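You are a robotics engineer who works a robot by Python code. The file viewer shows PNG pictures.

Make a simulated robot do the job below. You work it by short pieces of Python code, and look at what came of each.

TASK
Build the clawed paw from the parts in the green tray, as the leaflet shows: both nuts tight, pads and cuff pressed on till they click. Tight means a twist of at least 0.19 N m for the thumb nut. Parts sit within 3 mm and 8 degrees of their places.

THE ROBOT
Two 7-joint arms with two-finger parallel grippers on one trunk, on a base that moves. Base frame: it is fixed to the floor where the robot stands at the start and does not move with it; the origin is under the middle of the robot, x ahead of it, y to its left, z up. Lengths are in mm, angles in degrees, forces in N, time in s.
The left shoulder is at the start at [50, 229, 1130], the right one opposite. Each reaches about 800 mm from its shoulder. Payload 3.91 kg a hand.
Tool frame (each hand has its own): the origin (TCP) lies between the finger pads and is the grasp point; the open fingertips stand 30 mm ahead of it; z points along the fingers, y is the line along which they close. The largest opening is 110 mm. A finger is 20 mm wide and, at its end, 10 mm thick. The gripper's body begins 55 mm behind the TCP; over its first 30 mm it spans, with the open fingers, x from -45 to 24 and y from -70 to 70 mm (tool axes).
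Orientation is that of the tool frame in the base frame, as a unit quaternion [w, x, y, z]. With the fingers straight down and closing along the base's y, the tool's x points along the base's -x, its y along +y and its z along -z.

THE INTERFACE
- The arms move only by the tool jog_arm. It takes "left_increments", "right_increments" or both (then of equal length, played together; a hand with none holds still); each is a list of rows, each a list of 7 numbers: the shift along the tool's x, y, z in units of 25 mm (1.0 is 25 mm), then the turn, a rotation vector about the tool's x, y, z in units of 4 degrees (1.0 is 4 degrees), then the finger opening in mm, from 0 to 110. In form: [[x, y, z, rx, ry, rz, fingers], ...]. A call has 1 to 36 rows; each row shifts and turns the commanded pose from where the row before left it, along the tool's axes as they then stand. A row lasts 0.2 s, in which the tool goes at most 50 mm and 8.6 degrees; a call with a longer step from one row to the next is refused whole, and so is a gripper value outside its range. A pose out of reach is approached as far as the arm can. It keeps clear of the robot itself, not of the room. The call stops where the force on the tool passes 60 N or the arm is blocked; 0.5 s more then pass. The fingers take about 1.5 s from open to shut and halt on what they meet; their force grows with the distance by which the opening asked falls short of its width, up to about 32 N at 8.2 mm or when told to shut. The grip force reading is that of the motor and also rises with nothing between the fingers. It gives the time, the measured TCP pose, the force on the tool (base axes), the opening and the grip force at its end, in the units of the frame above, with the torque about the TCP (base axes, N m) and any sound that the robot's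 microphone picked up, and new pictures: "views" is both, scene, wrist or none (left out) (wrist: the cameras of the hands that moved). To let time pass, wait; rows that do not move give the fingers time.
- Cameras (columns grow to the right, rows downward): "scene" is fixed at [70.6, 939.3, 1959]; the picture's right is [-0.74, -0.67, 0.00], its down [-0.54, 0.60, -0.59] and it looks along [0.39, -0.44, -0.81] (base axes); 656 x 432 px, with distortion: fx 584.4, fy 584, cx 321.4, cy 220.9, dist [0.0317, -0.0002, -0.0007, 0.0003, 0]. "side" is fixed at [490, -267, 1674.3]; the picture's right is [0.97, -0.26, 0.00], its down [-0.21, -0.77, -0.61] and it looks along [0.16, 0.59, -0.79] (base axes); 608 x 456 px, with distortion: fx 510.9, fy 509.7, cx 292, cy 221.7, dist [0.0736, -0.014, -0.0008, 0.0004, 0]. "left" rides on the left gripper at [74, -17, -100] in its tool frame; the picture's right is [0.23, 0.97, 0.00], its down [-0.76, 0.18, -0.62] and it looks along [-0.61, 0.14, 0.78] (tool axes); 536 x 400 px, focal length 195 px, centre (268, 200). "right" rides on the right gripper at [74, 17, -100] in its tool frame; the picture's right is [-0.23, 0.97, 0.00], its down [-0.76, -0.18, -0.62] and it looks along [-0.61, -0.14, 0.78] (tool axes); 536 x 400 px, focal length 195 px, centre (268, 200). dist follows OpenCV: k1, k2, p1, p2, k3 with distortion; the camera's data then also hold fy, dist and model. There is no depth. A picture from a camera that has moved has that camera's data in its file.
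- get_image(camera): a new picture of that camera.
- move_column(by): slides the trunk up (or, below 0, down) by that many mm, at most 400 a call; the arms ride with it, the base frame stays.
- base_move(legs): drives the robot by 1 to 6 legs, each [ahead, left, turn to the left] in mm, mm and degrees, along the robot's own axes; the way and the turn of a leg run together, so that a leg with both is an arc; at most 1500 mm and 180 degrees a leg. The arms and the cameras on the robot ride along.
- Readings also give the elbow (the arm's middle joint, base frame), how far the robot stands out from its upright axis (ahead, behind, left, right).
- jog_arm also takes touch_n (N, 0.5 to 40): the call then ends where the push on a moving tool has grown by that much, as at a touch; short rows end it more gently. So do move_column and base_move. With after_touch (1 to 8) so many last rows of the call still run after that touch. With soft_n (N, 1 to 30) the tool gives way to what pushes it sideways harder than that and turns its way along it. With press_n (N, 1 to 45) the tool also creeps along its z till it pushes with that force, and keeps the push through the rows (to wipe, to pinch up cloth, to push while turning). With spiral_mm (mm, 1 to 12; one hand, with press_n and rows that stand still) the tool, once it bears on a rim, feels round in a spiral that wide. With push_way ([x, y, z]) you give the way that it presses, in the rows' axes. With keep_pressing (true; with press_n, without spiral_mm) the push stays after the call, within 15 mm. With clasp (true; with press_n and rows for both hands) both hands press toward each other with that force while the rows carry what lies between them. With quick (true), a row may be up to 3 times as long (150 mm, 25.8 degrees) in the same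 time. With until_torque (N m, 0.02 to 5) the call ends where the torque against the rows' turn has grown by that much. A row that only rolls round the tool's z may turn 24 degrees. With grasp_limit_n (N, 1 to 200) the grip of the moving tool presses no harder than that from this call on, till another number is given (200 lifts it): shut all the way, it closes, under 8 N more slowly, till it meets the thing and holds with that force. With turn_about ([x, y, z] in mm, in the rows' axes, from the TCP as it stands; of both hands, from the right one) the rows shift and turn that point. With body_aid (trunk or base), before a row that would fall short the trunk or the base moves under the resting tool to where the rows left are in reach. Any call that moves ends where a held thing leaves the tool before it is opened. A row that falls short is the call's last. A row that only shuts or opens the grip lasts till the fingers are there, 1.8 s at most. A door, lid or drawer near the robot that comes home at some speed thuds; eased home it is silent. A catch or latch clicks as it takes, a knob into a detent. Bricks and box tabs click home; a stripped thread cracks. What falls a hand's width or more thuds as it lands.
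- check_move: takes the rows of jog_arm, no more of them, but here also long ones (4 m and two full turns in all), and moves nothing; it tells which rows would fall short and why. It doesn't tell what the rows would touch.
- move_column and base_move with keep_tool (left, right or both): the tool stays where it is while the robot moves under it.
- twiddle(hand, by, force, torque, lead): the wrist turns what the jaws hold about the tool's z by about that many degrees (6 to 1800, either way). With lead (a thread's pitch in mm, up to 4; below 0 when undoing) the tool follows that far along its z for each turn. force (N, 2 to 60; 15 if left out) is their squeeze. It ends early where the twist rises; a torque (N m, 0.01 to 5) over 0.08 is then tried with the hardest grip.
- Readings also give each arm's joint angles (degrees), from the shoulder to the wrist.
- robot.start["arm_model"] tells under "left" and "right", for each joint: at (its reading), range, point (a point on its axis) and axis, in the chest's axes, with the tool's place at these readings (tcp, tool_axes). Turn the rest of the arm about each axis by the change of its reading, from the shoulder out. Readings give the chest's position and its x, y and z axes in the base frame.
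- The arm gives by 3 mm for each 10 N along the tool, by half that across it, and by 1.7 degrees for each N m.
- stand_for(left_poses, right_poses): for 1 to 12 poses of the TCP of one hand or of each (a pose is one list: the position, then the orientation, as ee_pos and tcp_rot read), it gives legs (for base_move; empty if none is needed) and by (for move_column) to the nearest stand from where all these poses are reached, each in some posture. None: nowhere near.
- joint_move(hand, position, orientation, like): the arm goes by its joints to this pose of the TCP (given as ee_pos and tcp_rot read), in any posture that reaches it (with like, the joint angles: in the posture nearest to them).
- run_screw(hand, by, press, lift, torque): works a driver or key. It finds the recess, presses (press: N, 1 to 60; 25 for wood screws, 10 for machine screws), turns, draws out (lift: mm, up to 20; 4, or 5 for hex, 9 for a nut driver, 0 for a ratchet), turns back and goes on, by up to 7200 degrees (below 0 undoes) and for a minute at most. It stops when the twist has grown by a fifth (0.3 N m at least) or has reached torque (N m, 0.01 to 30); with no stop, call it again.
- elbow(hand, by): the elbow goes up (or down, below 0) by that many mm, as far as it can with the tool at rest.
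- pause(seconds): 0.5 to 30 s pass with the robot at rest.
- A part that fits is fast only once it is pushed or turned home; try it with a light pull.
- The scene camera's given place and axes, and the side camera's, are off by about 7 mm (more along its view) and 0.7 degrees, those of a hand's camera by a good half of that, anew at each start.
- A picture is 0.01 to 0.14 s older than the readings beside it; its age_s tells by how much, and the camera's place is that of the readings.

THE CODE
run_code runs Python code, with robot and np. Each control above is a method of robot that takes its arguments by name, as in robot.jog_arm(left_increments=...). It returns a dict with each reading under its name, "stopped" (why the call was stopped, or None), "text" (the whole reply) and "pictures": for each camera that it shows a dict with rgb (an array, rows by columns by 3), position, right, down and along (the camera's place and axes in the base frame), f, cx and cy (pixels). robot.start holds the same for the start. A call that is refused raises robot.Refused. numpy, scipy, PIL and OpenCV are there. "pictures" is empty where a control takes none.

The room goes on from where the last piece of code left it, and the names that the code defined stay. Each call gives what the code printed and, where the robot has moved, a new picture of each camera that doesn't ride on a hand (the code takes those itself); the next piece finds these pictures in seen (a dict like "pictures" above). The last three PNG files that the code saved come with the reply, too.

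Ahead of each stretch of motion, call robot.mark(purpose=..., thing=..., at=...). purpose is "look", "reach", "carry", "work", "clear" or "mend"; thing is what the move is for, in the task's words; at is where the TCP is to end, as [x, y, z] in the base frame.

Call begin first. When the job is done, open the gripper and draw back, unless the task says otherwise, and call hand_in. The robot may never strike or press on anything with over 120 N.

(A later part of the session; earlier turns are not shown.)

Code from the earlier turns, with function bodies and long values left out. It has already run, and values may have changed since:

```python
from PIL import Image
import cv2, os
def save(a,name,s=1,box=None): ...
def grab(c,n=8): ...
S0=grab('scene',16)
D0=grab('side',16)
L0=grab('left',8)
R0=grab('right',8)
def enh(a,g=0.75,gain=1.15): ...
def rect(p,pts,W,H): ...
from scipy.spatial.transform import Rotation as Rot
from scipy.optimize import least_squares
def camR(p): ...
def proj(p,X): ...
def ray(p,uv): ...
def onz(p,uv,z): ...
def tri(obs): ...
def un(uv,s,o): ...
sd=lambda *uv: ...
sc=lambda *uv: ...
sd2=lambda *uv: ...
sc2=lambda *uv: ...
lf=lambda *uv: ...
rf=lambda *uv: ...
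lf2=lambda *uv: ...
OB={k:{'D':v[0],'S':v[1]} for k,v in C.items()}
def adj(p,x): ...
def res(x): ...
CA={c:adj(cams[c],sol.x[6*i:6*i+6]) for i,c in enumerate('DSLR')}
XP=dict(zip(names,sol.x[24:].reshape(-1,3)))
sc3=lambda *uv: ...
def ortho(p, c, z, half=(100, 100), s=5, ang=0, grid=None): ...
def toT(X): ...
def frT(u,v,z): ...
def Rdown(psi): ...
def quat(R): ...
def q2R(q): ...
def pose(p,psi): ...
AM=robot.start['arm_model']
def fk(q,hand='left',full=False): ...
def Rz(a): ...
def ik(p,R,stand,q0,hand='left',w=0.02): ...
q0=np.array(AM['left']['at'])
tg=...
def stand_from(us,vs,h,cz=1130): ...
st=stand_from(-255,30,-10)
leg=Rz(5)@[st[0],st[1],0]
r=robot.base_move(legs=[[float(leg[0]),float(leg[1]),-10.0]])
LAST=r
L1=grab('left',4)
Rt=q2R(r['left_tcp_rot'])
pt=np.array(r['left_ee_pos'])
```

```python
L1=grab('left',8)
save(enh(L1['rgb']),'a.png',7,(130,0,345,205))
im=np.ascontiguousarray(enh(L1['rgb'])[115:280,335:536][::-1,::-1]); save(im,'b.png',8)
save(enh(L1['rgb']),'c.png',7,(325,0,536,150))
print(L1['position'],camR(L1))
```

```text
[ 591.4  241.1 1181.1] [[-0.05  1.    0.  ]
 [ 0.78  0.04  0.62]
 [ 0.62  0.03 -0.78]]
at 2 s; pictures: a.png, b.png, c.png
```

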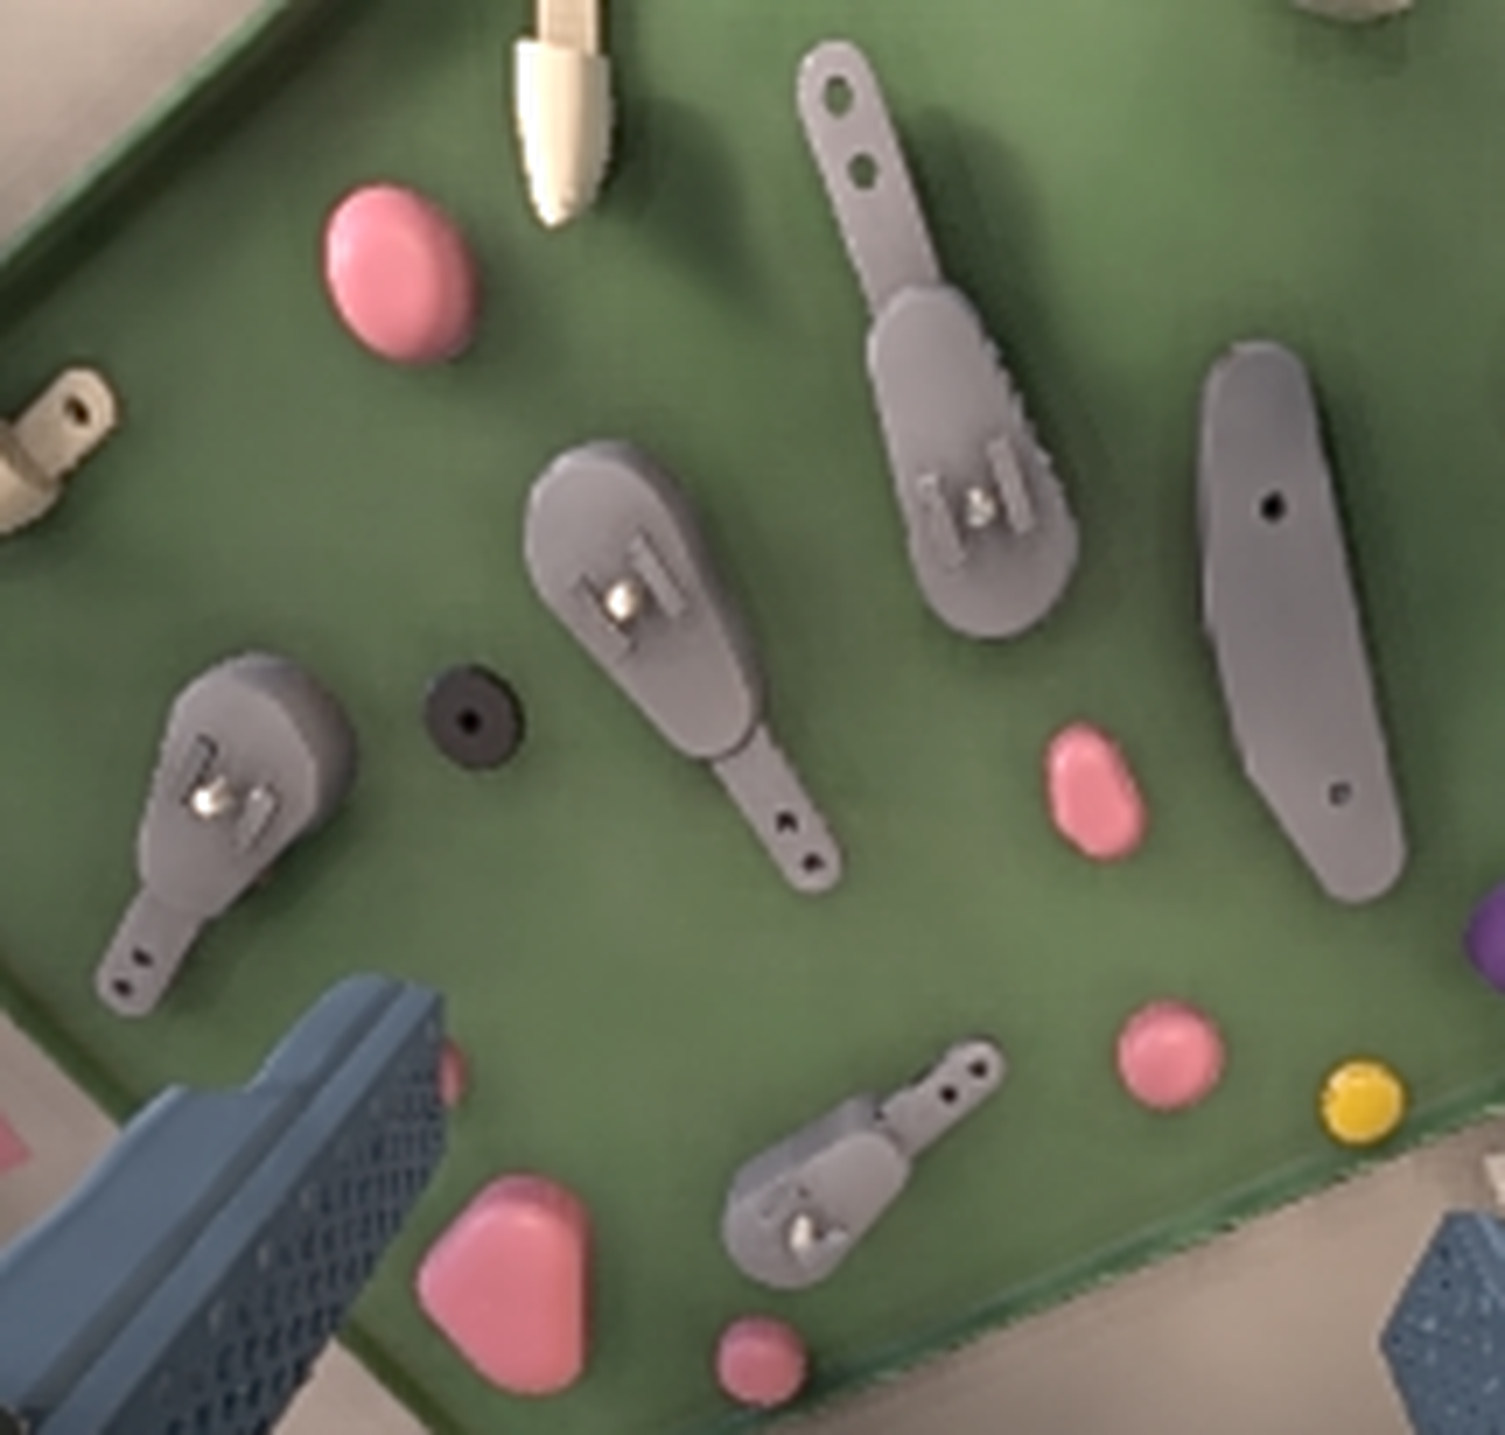

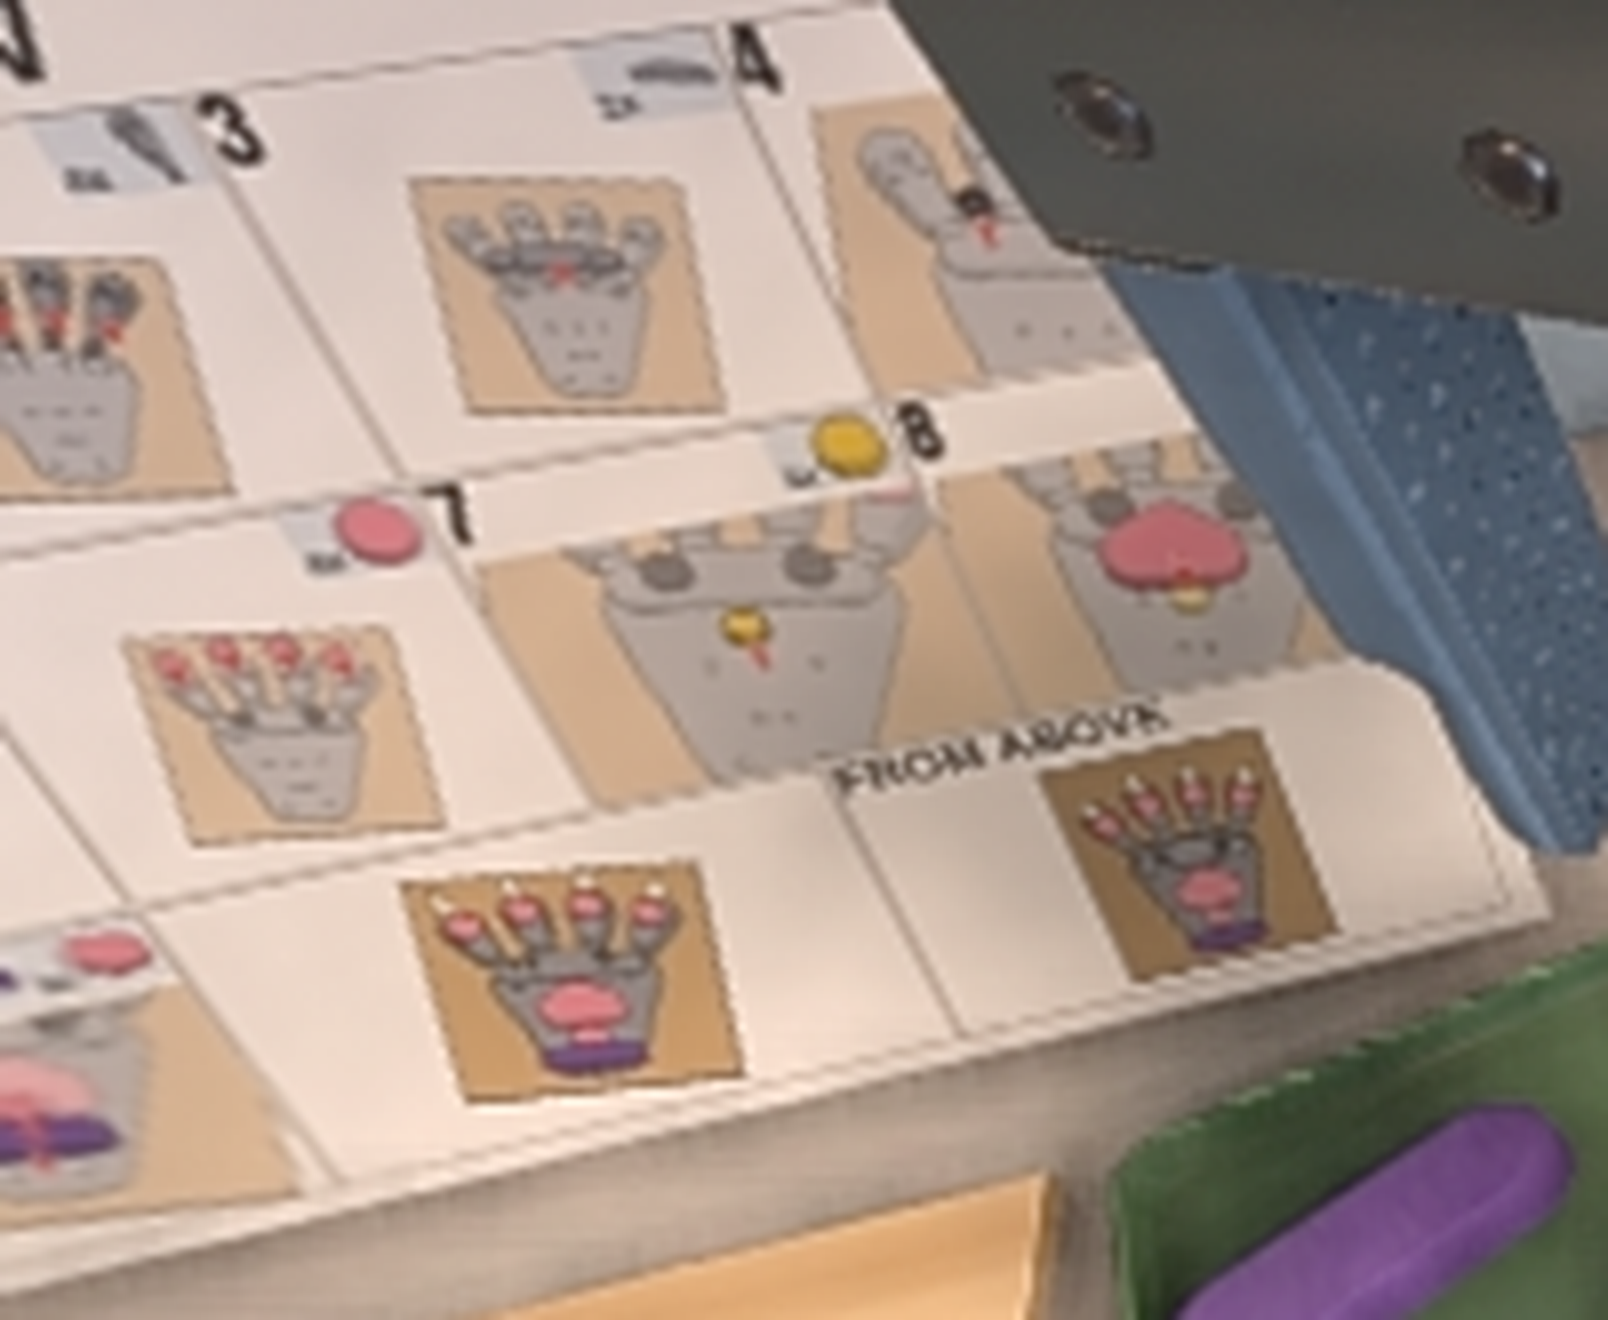

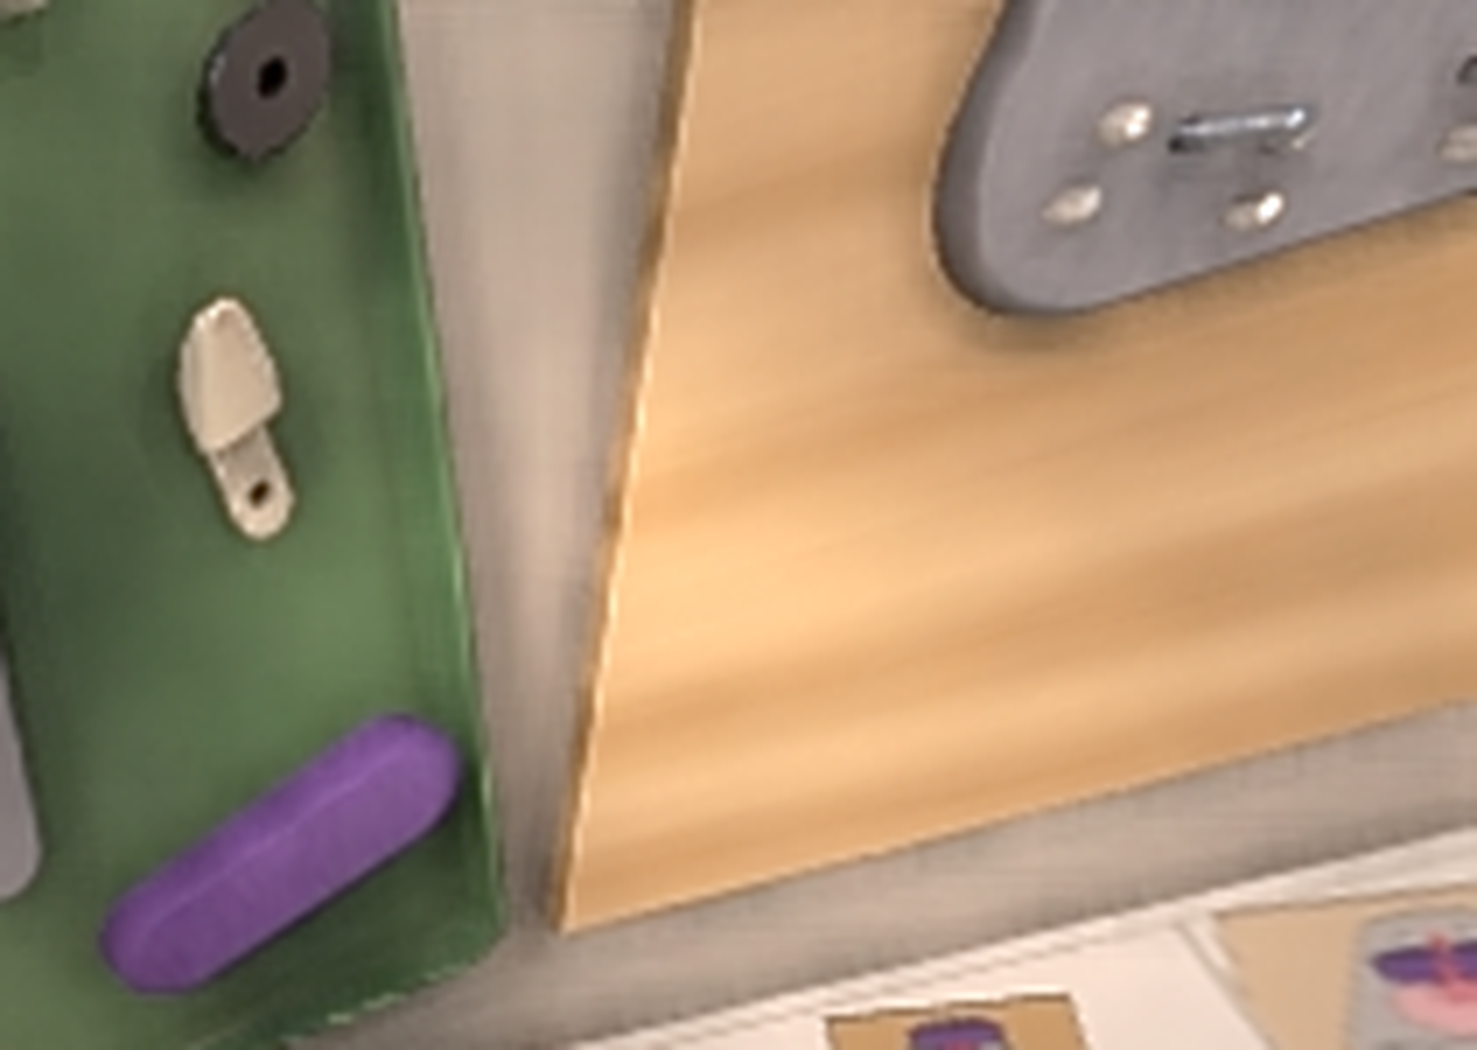

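```python
l1=lambda *uv: un(uv,7,(130,0)); l1c=lambda *uv: un(uv,7,(325,0))
VW={'D':D0,'S':S0,'L':L0,'R':R0,'L1':L1}
for k,v in {'t1h1':l1(838,95),'t1h2':l1(863,171),'t2h1':l1(813,862),'t2h2':l1(786,821),'t3h1':l1(978,1069),'t3h2':l1(948,1094),'t4h1':l1(122,986),'t4h2':l1(141,958),'nutB':l1(469,720),'barh1':l1(1272,506),'barh2':l1(1340,794),'c4h':l1(78,408),'c3tip':l1(553,226),
 'nutA':l1c(271,77),'c1h':l1c(259,493),'4a':l1c(1128,122),'4b':l1c(1076,204),'3b':l1c(1262,210),'yel':l1(1363,1104),'p1':l1(1170,1058),'p2':l1(762,1366),'p4':l1(392,275),'small':l1(1096,792)}.items(): OB[k]['L1']=v
OB['t1peg']={'D':sd(528,490),'S':sc(705,625),'L1':l1(980,507),'L':lf(893,636)}
OB['t2peg']={'D':sd(637,647),'S':sc(797,478),'L1':l1(620,602)}
OB['t3peg']={'D':sd(1007,476),'S':sc(427,311),'L1':l1(802,1243)}
OB['t4peg']={'D':sd(849,871),'S':sc(878,276),'L1':l1(207,800)}
WT={k:0.25 for k in ['yel','p1','p2','p3','p4','small','cuff','palm','t1peg','t2peg','t3peg','t4peg','c3tip']}
for k in ['cuffL','cuffR','smL','smR','pL','pM','pR','1a','1b','2a','2b','3a','3b','4a','4b']: WT[k]=0.5
def adjc(p,m):
    # shared mount correction, in the camera's own axes
    q=dict(p); M=camR(p); q['position']=p['position']+M.T@m[:3]
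    q['right'],q['down'],q['along']=Rot.from_rotvec(m[3:]).as_matrix().T@M
    return q
from scipy.sparse import lil_matrix
def BA(verbose=True,sig=0.3):
    global CA,XP,MNT
    vn=list(VW); nm=[k for k in OB if len(OB[k])>1]; nv=len(vn)
    X0=np.array([tri([(CA.get(c,VW[c]),uv) for c,uv in OB[k].items()])[0] for k in nm])
    idx={c:[j for j,k in enumerate(nm) if c in OB[k]] for c in vn}
    uvs={c:np.array([OB[nm[j]][c] for j in idx[c]]) for c in vn}
    ws={c:np.array([WT.get((nm[j],c),WT.get(nm[j],1)) for j in idx[c]])[:,None] for c in vn}
    def cam(x,i):
        c=vn[i]; p=VW[c]
        if c[0]=='L': p=adjc(p,x[:6])
        return adj(p,x[6+6*i:12+6*i])
    def res(x):
        X=x[6+6*nv:].reshape(-1,3); r=[x[:3]/2.5,x[3:6]/np.radians(0.3)]
        for i,c in enumerate(vn):
            if idx[c]: r.append((ws[c]*(proj(cam(x,i),X[idx[c]])-uvs[c])/sig).ravel())
            sp,sr=(5,0.45) if c in 'DS' else ((2.7,0.3) if c=='R' else ((1.2,0.15) if c=='L' else (0.6,0.1)))
            r+= [x[6+6*i:9+6*i]/sp,x[9+6*i:12+6*i]/np.radians(sr)]
        return np.concatenate(r)
    s=least_squares(res,np.r_[np.zeros(6+6*nv),X0.ravel()],x_scale=np.r_[np.tile([1,1,1,.002,.002,.002],nv+1),np.ones(X0.size)],loss='soft_l1',f_scale=2)
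    CA={c:cam(s.x,i) for i,c in enumerate(vn)}; XP=dict(zip(nm,s.x[6+6*nv:].reshape(-1,3))); MNT=s.x[:6]
    print('cost',s.cost,'mount',MNT[:3],np.degrees(MNT[3:]))
    if verbose:
        for i,c in enumerate(vn): print(c,s.x[6+6*i:9+6*i],np.degrees(s.x[9+6*i:12+6*i]))
    return nm
def show(ks):
    for k in ks: print(k,XP[k],{c:round(float(np.linalg.norm(proj(CA[c],XP[k])[0]-uv)),2) for c,uv in OB[k].items()})
show(BA())
ims=[]
for t in ['t1','t2','t3','t4']:
    d=XP[t+'peg']-XP[t+'h1']; ang=np.degrees(np.arctan2(d[1],d[0])); print(t,np.linalg.norm(d[:2]),ang,np.linalg.norm(XP[t+'h1']-XP[t+'h2']))
    ims.append(ortho(CA['L1'],XP[t+'h1'][:2]+50*d[:2]/np.linalg.norm(d[:2]),781,(32,70),6,ang,10))
save(np.hstack(ims),'a.png')
```

```text
cost 26.350785167059527 mount [ 2.39  2.18 -0.22] [-0.04  0.06 -0.01]
D [-2.77 -5.59 -1.76] [0.01 0.48 0.  ]
S [ 3.08 -2.11 -2.38] [-0.73  0.02  0.88]
L [-0.18 -0.32 -0.06] [-0.1   0.01 -0.05]
R [-2.02 -0.39 -0.48] [-0.01 -0.05 -0.28]
L1 [0.13 0.2  0.1 ] [ 0.05 -0.02  0.03]
nutA [546.21 388.6  768.66] {'D': 0.18, 'S': 0.24, 'L': 0.24, 'R': 0.24, 'L1': 0.18}
nutB [688.43 110.25 767.77] {'D': 0.15, 'S': 0.28, 'L': 0.15, 'R': 0.33, 'L1': 0.09}
barh1 [628.22 323.34 769.87] {'D': 0.2, 'S': 0.06, 'L': 0.11, 'R': 0.04, 'L1': 0.12}
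barh2 [695.66 355.03 769.95] {'D': 0.39, 'S': 0.07, 'L': 0.12, 'R': 0.72, 'L1': 0.26}
t1h1 [558.18 214.45 776.83] {'D': 0.11, 'S': 0.35, 'L': 0.07, 'R': 0.28, 'L1': 0.1}
t1h2 [570.04 220.08 776.74] {'D': 0.06, 'S': 0.16, 'L': 0.04, 'R': 0.2, 'L1': 0.13}
t2h1 [719.56 205.47 777.08] {'D': 0.04, 'S': 0.1, 'L1': 0.04}
t2h2 [708.68 198.11 776.49] {'D': 0.02, 'S': 0.04, 'L1': 0.04}
t3h1 [780.82 256.3  777.27] {'D': 0.2, 'S': 0.09, 'L1': 0.13}
t3h2 [790.28 246.94 776.99] {'D': 0.09, 'S': 0.09, 'L1': 0.14}
t4h1 [766.88  -5.96 776.99] {'D': 0.24, 'S': 0.22, 'L1': 0.25}
t4h2 [757.29   2.39 776.59] {'D': 0.13, 'S': 0.08, 'L1': 0.12}
c1h [621.62 415.3  762.01] {'D': 0.39, 'S': 0.09, 'L': 0.1, 'R': 0.33, 'L1': 0.24}
c2h [519.64 290.52 761.8 ] {'D': 0.13, 'S': 0.17, 'L': 0.25, 'R': 0.11}
c3h [534.75 155.11 760.42] {'D': 0.13, 'S': 0.08, 'L': 0.15}
c4h [623.05  22.81 760.48] {'D': 0.39, 'S': 0.02, 'R': 0.55, 'L1': 0.17}
c3tip [582.84 152.17 784.66] {'D': 0.15, 'S': 0.29, 'L': 0.35, 'L1': 0.13}
yel [792.92 384.89 766.75] {'D': 0.17, 'S': 0.26, 'L1': 0.3}
p1 [779.4  318.67 767.85] {'D': 0.23, 'S': 0.08, 'L1': 0.29}
p2 [910.48 180.34 769.14] {'D': 0.12, 'S': 0.29, 'L1': 0.41}
p3 [796.31  69.94 768.19] {'D': 0.04, 'S': 0.06}
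p4 [593.1  110.02 768.98] {'D': 0.14, 'S': 0.3, 'L1': 0.22}
small [699.85 285.47 769.23] {'D': 0.5, 'S': 0.45, 'L1': 0.72}
cuff [711.51 446.85 775.65] {'D': 0.06, 'S': 0.06}
palm [879.21  93.91 775.76] {'D': 0.01, 'S': 0.02}
cuffL [399.51 599.98 782.83] {'D': 0.44, 'S': 0.23, 'L': 0.53}
cuffR [413.82 557.19 782.54] {'D': 0.25, 'S': 0.07, 'L': 0.21}
smL [436.69 597.83 783.34] {'D': 0.21, 'S': 0.05, 'L': 0.22}
smR [442.11 582.39 783.01] {'D': 0.14, 'S': 0.12, 'L': 0.02}
pL [469.8  629.96 783.15] {'D': 0.28, 'S': 0.06, 'L': 0.25}
pR [487.9  576.48 782.21] {'D': 0.21, 'S': 0.24, 'L': 0.34}
pM [479.24 603.68 781.48] {'D': 0.19, 'S': 0.12, 'L': 0.09}
4a [545.61 569.94 782.31] {'D': 0.17, 'S': 0.06, 'L1': 0.1}
4b [558.73 568.82 781.63] {'D': 0.53, 'S': 0.17, 'L1': 0.19}
3a [544.32 606.1  781.33] {'D': 0.24, 'S': 0.22}
3b [558.01 608.95 783.61] {'D': 0.46, 'S': 0.2, 'L1': 0.17}
2a [533.28 641.08 781.39] {'D': 0.23, 'S': 0.12, 'L': 0.29}
2b [544.28 646.74 782.99] {'D': 0.19, 'S': 0.07, 'L': 0.2}
1a [510.7  670.85 782.58] {'D': 0.21, 'S': 0.12, 'L': 0.2}
1b [520.01 680.33 783.26] {'D': 0.3, 'S': 0.32, 'L': 0.32}
t1peg [629.06 248.07 797.26] {'D': 0.27, 'S': 0.45, 'L1': 0.49, 'L': 0.66}
t2peg [653.12 161.2  797.39] {'D': 0.17, 'S': 0.33, 'L1': 0.15}
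t3peg [836.8  200.2  796.37] {'D': 0.19, 'S': 0.31, 'L1': 0.27}
t4peg [705.12  45.5  795.94] {'D': 0.31, 'S': 0.54, 'L1': 0.05}
t1 78.44718848733805 25.37580528916175 13.123082803356018
t2 79.83890295549729 -146.32069741252067 13.141439747111555
t3 79.25298180614483 -45.06332694148804 13.310463049229117
t4 80.38973866770273 140.20141334802815 12.725883349770536
at 2 s; pictures: a.png
```

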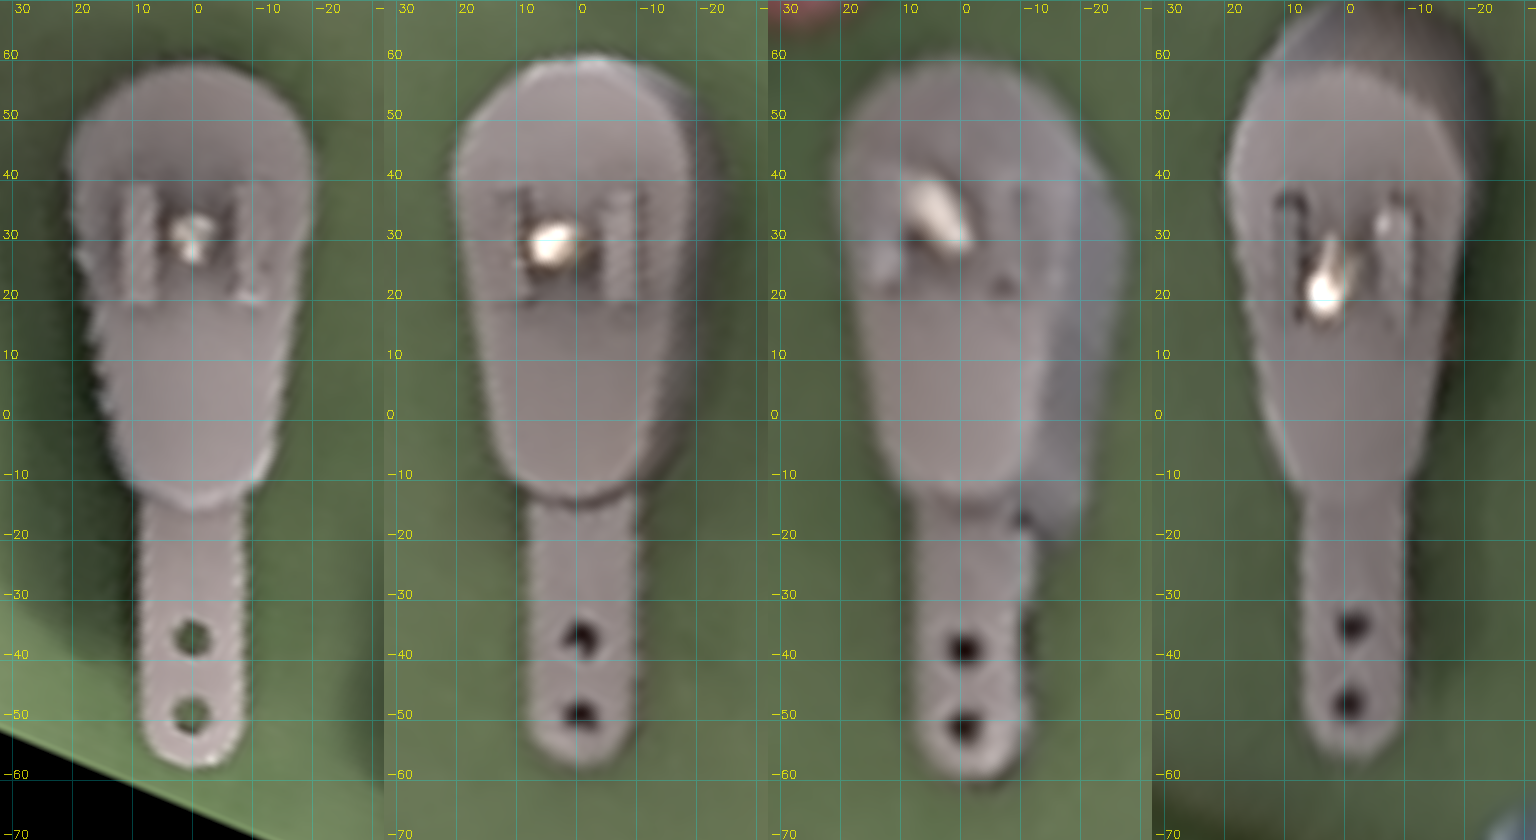

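```python
# nominal camera in the tool frame
Rc=np.array([[0.2277,0.9737,0.0],[-0.762,0.1782,-0.6226],[-0.6062,0.1418,0.7826]])
a=[camR(L0)@q2R(robot.start['left_tcp_rot']),camR(L1)@q2R(LAST['left_tcp_rot'])]; print(np.array2string(np.mean(a,0),precision=4))
u_,s_,vt=np.linalg.svd(Rc); Rc=u_@vt
TC0={'position':np.array([73.6,-17.2,-100.]),'right':Rc[0],'down':Rc[1],'along':Rc[2],'f':195.,'cx':268.,'cy':200.}
def onplane(p,uv,ax,val):
    d=ray(p,uv); t=(val-p['position'][ax])/d[:,ax]; return p['position']+d*t[:,None]
for uv in [l1(440,995),l1(400,980),l1(360,976),l1(245,1090),l1(175,1086),l1(100,1160),l1(0,1262)]:
    print(onplane(TC0,uv,0,10))
save(enh(L1['rgb']),'a.png',10,(100,125,215,225)); save(enh(L1['rgb']),'b.png',10,(315,160,420,260))
def yaw_of(R): return np.degrees(np.arctan2(-R[1,0],-R[0,0]))
def smooth_path(W,vmax=42,wmax=8.0,r=25,nmin=3,ease=True):
    # W: list of [x,y,z,psi]; rounded polyline, eased in and out
    W=np.array(W,float); pts=[W[0]]
    for i in range(1,len(W)-1):
        a,b,c=W[i-1],W[i],W[i+1]
        la=np.linalg.norm((b-a)[:3]); lc=np.linalg.norm((c-b)[:3])
        ra=min(r,la*0.5)/max(la,1e-6); rc=min(r,lc*0.5)/max(lc,1e-6)
        p0=b+(a-b)*ra; p1=b+(c-b)*rc
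        for t in np.linspace(0,1,12): pts.append((1-t)**2*p0+2*t*(1-t)*b+t*t*p1)
    pts.append(W[-1]); pts=np.array(pts); d=np.diff(pts,axis=0)
    cost=np.maximum(np.linalg.norm(d[:,:3],axis=1)/vmax,np.abs(d[:,3])/wmax)+1e-9
    s=np.r_[0,np.cumsum(cost)]; S=s[-1]
    n=max(nmin,int(np.ceil(S))+ (2 if ease else 0))
    v=np.ones(n)
    if ease and n>=5: v[0]=v[-1]=0.3; v[1]=v[-2]=0.72
    elif ease and n>=3: v[0]=v[-1]=0.5
    t=np.cumsum(v)/v.sum()*S
    return np.array([np.interp(t,s,pts[:,k]) for k in range(4)]).T
def to_rows(p0,R0,path,grip):
    rows=[]; p=np.array(p0,float); R=R0.copy(); n=len(path)
    tilt=Rot.from_matrix(Rdown(yaw_of(R0)).T@R0).as_rotvec()
    for i,w in enumerate(path):
        Rn=Rdown(w[3])@Rot.from_rotvec(tilt*(1-(i+1)/n)).as_matrix()
        g=grip[i] if hasattr(grip,'__len__') else grip
        rows.append([float(v) for v in np.r_[R.T@(w[:3]-p)/25,Rot.from_matrix(R.T@Rn).as_rotvec(degrees=True)/4,g]])
        p=w[:3]; R=Rn
    return rows
def toe_grasp(t,s=65):
    d=XP[t+'peg']-XP[t+'h1']; d[2]=0; d/=np.linalg.norm(d); return XP[t+'h1']+s*d,np.degrees(np.arctan2(d[1],d[0]))
g,psi=toe_grasp('t1'); print(g,psi)
pL=np.array(LAST['left_ee_pos']); RL=q2R(LAST['left_tcp_rot']); pR=np.array(LAST['right_ee_pos']); RR=q2R(LAST['right_tcp_rot'])
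pathL=smooth_path([[*pL,yaw_of(RL)],[g[0],g[1],850,psi]],vmax=26)
park=np.array([260,30,0])+Rz(-10.3)@[290,-300,1040]
pathR=smooth_path([[*pR,yaw_of(RR)],[*park,yaw_of(RR)]],vmax=42,nmin=len(pathL))
print(len(pathL),len(pathR),park)
rowsL=to_rows(pL,RL,pathL,54); rowsR=to_rows(pR,RR,pathR,110)
print(robot.check_move(left_increments=rowsL,right_increments=rowsR)['text'])
```

```text
[[ 0.2266  0.974  -0.001 ]
 [-0.7608  0.1764 -0.6245]
 [-0.6081  0.1422  0.781 ]]
[[ 10.   -56.64  32.09]]
[[ 10.   -60.95  33.51]]
[[ 10.   -64.48  32.5 ]]
[[ 10.   -65.12   6.63]]
[[ 10.   -70.03   5.04]]
[[ 10.   -69.94  -7.64]]
[[ 10.   -69.66 -21.8 ]]
[616.91 242.31 776.83] 25.375805289161747
12 12 [ 491.69 -317.02 1040.  ]
every row is in reach
at 2 s; pictures: scene, side, a.png, b.png
```

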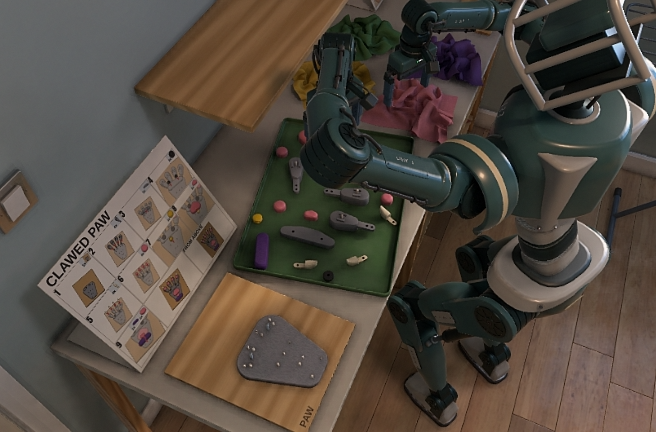

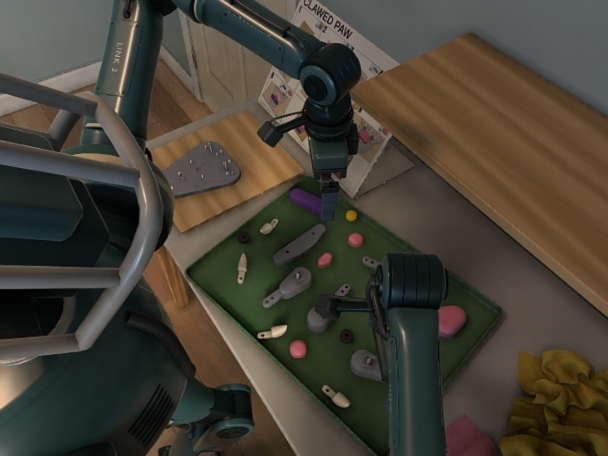

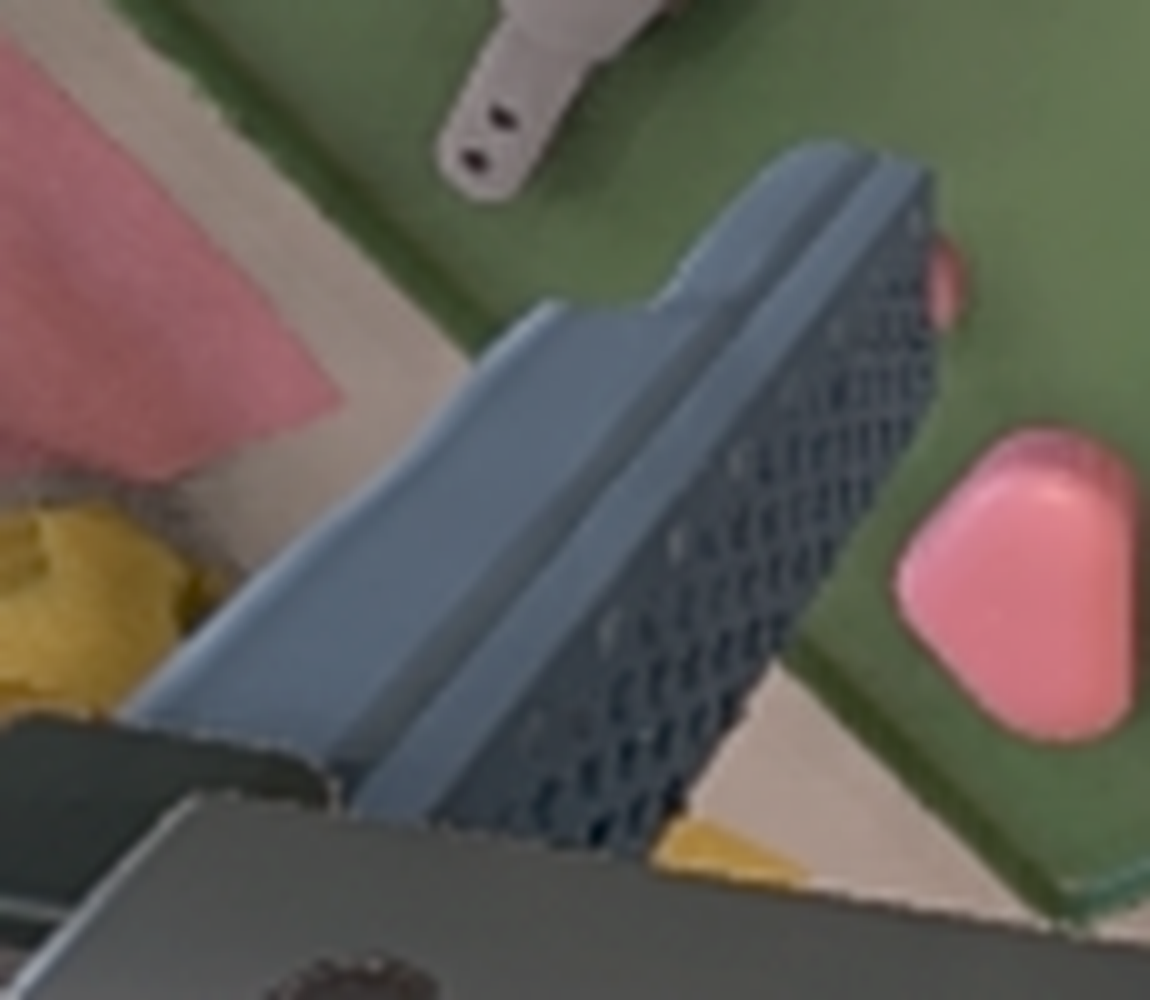

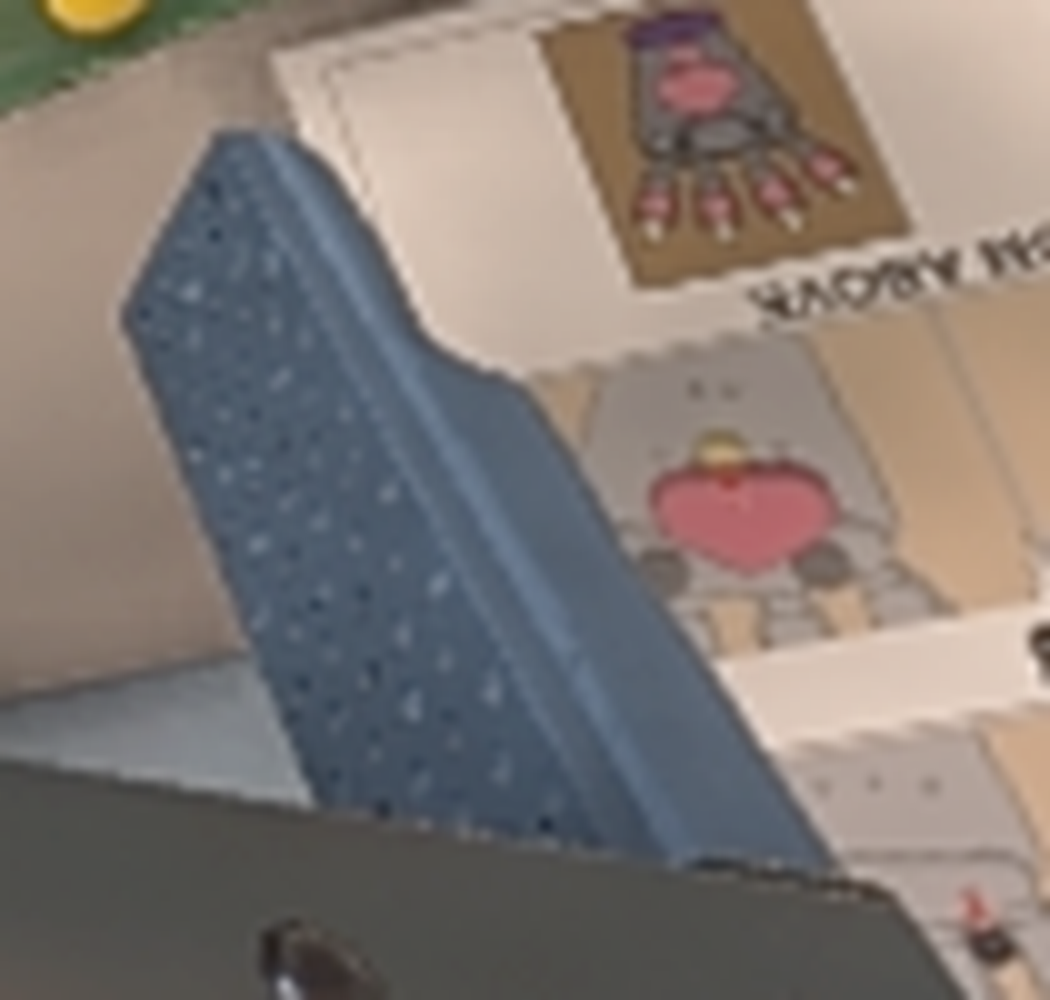

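```python
def brief(r):
    global LAST
    LAST=r
    extra=[l for l in r['text'].split('\n') if not any(l.startswith(k) for k in ['time_s','left_','right_','trunk','robot x','stands','chest'])]
    R=q2R(r['left_tcp_rot'])
    print('t',r['time_s'],'p',r['left_ee_pos'],'psi %.2f'%yaw_of(R),'tilt',np.degrees(R[:2,2]),'F',r['left_contact_force'],'T',r['left_ft_torque'],'w',r['left_grip_width'],'gf',r['left_grip_force'],'q',r['left_joint angles'],'el',r['left_elbow'],'cz',r['chest position'][2],'| stop:',r['stopped'],'|',' / '.join(extra))
    return r
robot.mark(purpose='reach',thing='first toe',at=[float(g[0]),float(g[1]),792])
r=brief(robot.jog_arm(left_increments=rowsL,right_increments=rowsR,views='none'))
print(r['right_ee_pos'],r['right_elbow'])
RD={}
def snap(name,n=4):
    p=grab('left',n); p['read']=LAST; RD[name]=p
    Rt=q2R(LAST['left_tcp_rot']); pt=np.array(LAST['left_ee_pos'])
    print(name,'cam in tool',Rt.T@(p['position']-pt))
    return p
L2=snap('L2')
save(enh(L2['rgb']),'a.png',3)
save(ortho(adjc(L2,MNT),g,777,(45,80),9,psi,10),'b.png')
```

```text
t 5.0 p [618.2, 241.6, 849.5] psi 25.54 tilt [-0.04 -0.36] F [-0.6, 1.0, 0.8] T [0.02, 0.04, 0.02] w 54.0 gf 0.1 q [-46.9, 132.1, 15.1, 132.8, 85.7, -42.6, 103.9] el [557.8, 437.4, 1257.9] cz 1129.9 | stop: None | left joints allow a turn about the tool's z of: [270.0, -70.0] / right joints allow a turn about the tool's z of: [290.0, -50.0]
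[492.1, -318.9, 1042.4] [282.4, -518.4, 1138.9]
L2 cam in tool [  73.73  -17.78 -100.26]
at 5 s; pictures: scene, side, a.png, b.png
```

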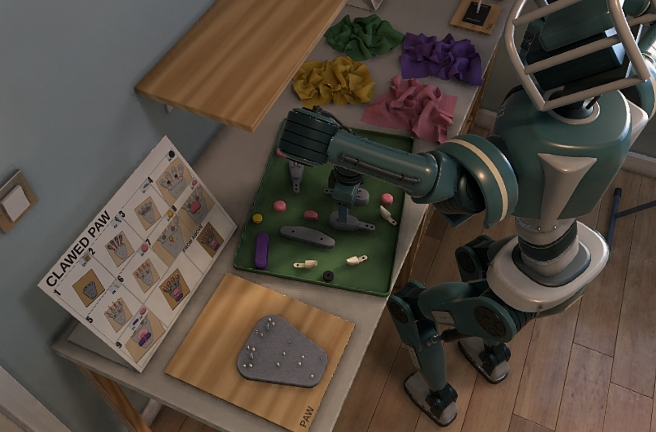

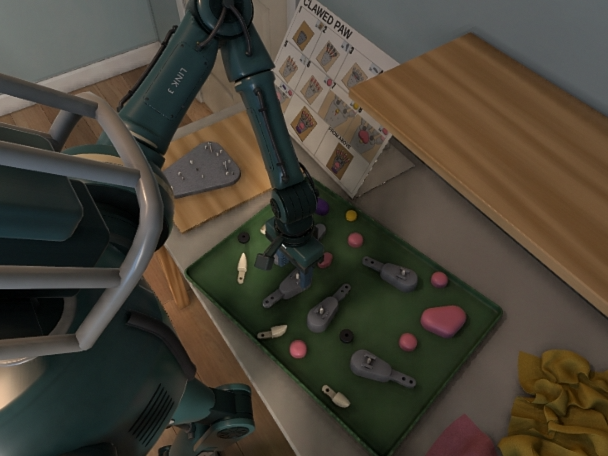

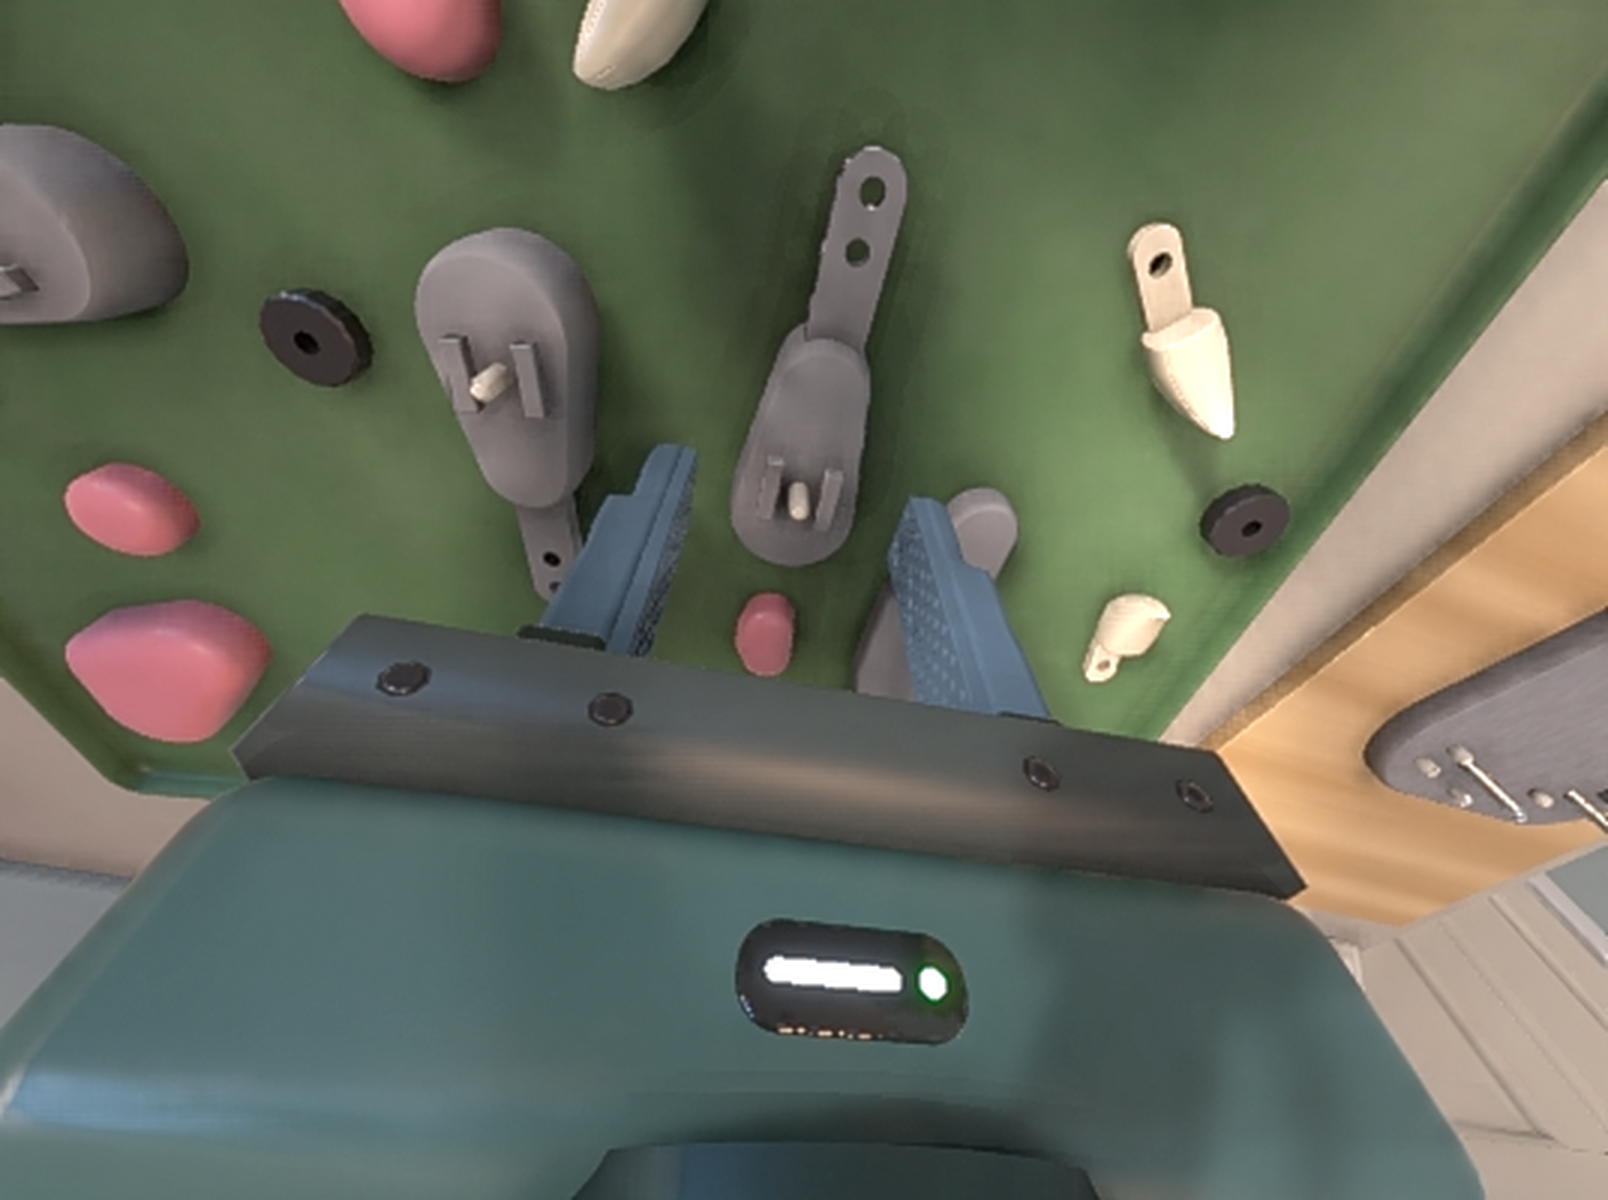

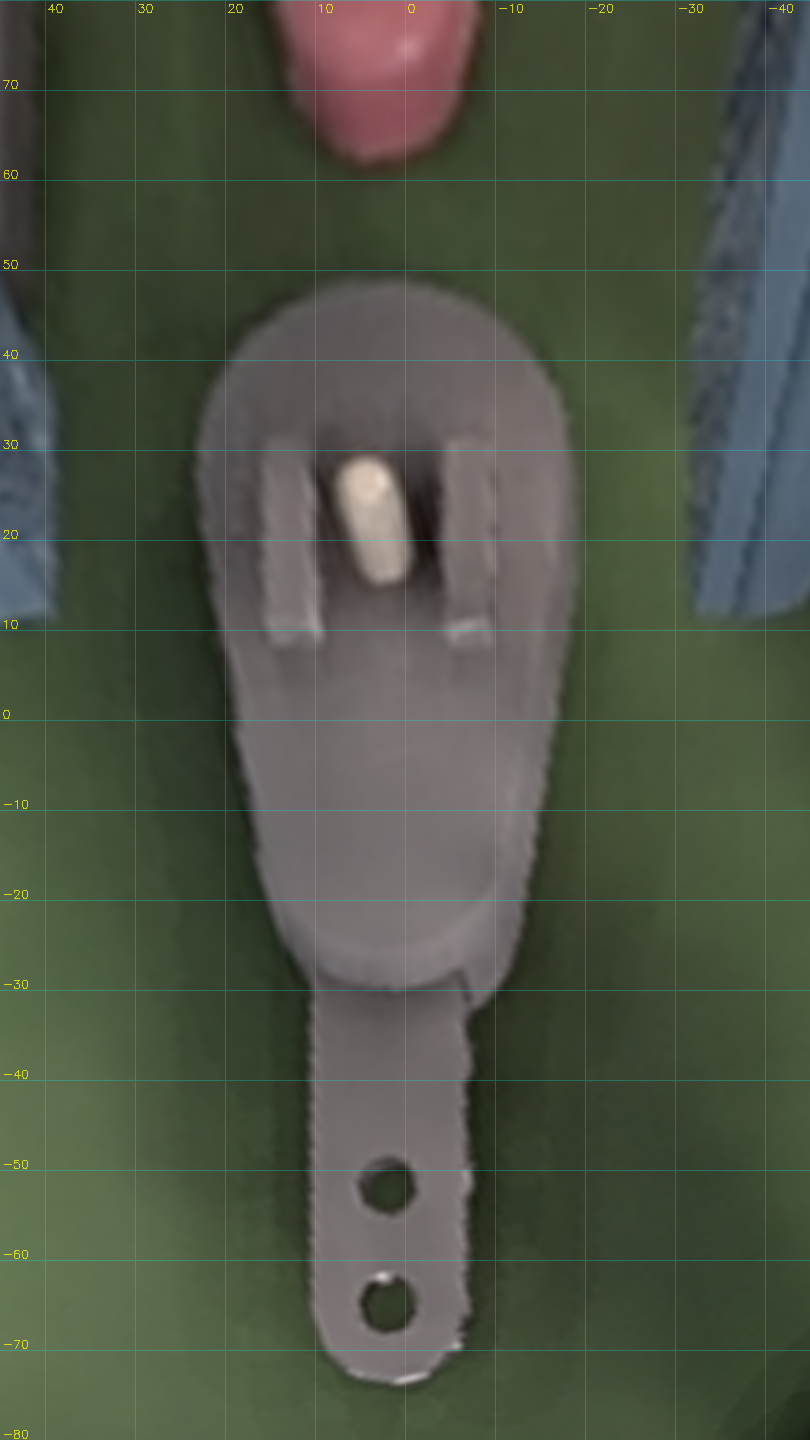

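```python
def zoom(p,box,s,name=None,marks=None,g=0.75):
    im=Image.fromarray(enh(p['rgb'],g)).crop(box); im=np.array(im.resize((im.width*s,im.height*s),Image.LANCZOS))
    if marks is not None:
        for m in np.atleast_2d(marks):
            c=((m+0.5-np.array(box[:2]))*s); c=(int(round(c[0])),int(round(c[1])))
            cv2.drawMarker(im,c,(255,0,0),cv2.MARKER_CROSS,9,1)
    if name: Image.fromarray(im).save(name)
    return im
zoom(L2,(200,135,330,215),12,'a.png')
zoom(L2,(70,30,440,250),4,'b.png')
zoom(L2,(446,220,536,300),12,'c.png');
```

```text
at 5 s; pictures: a.png, b.png, c.png
```

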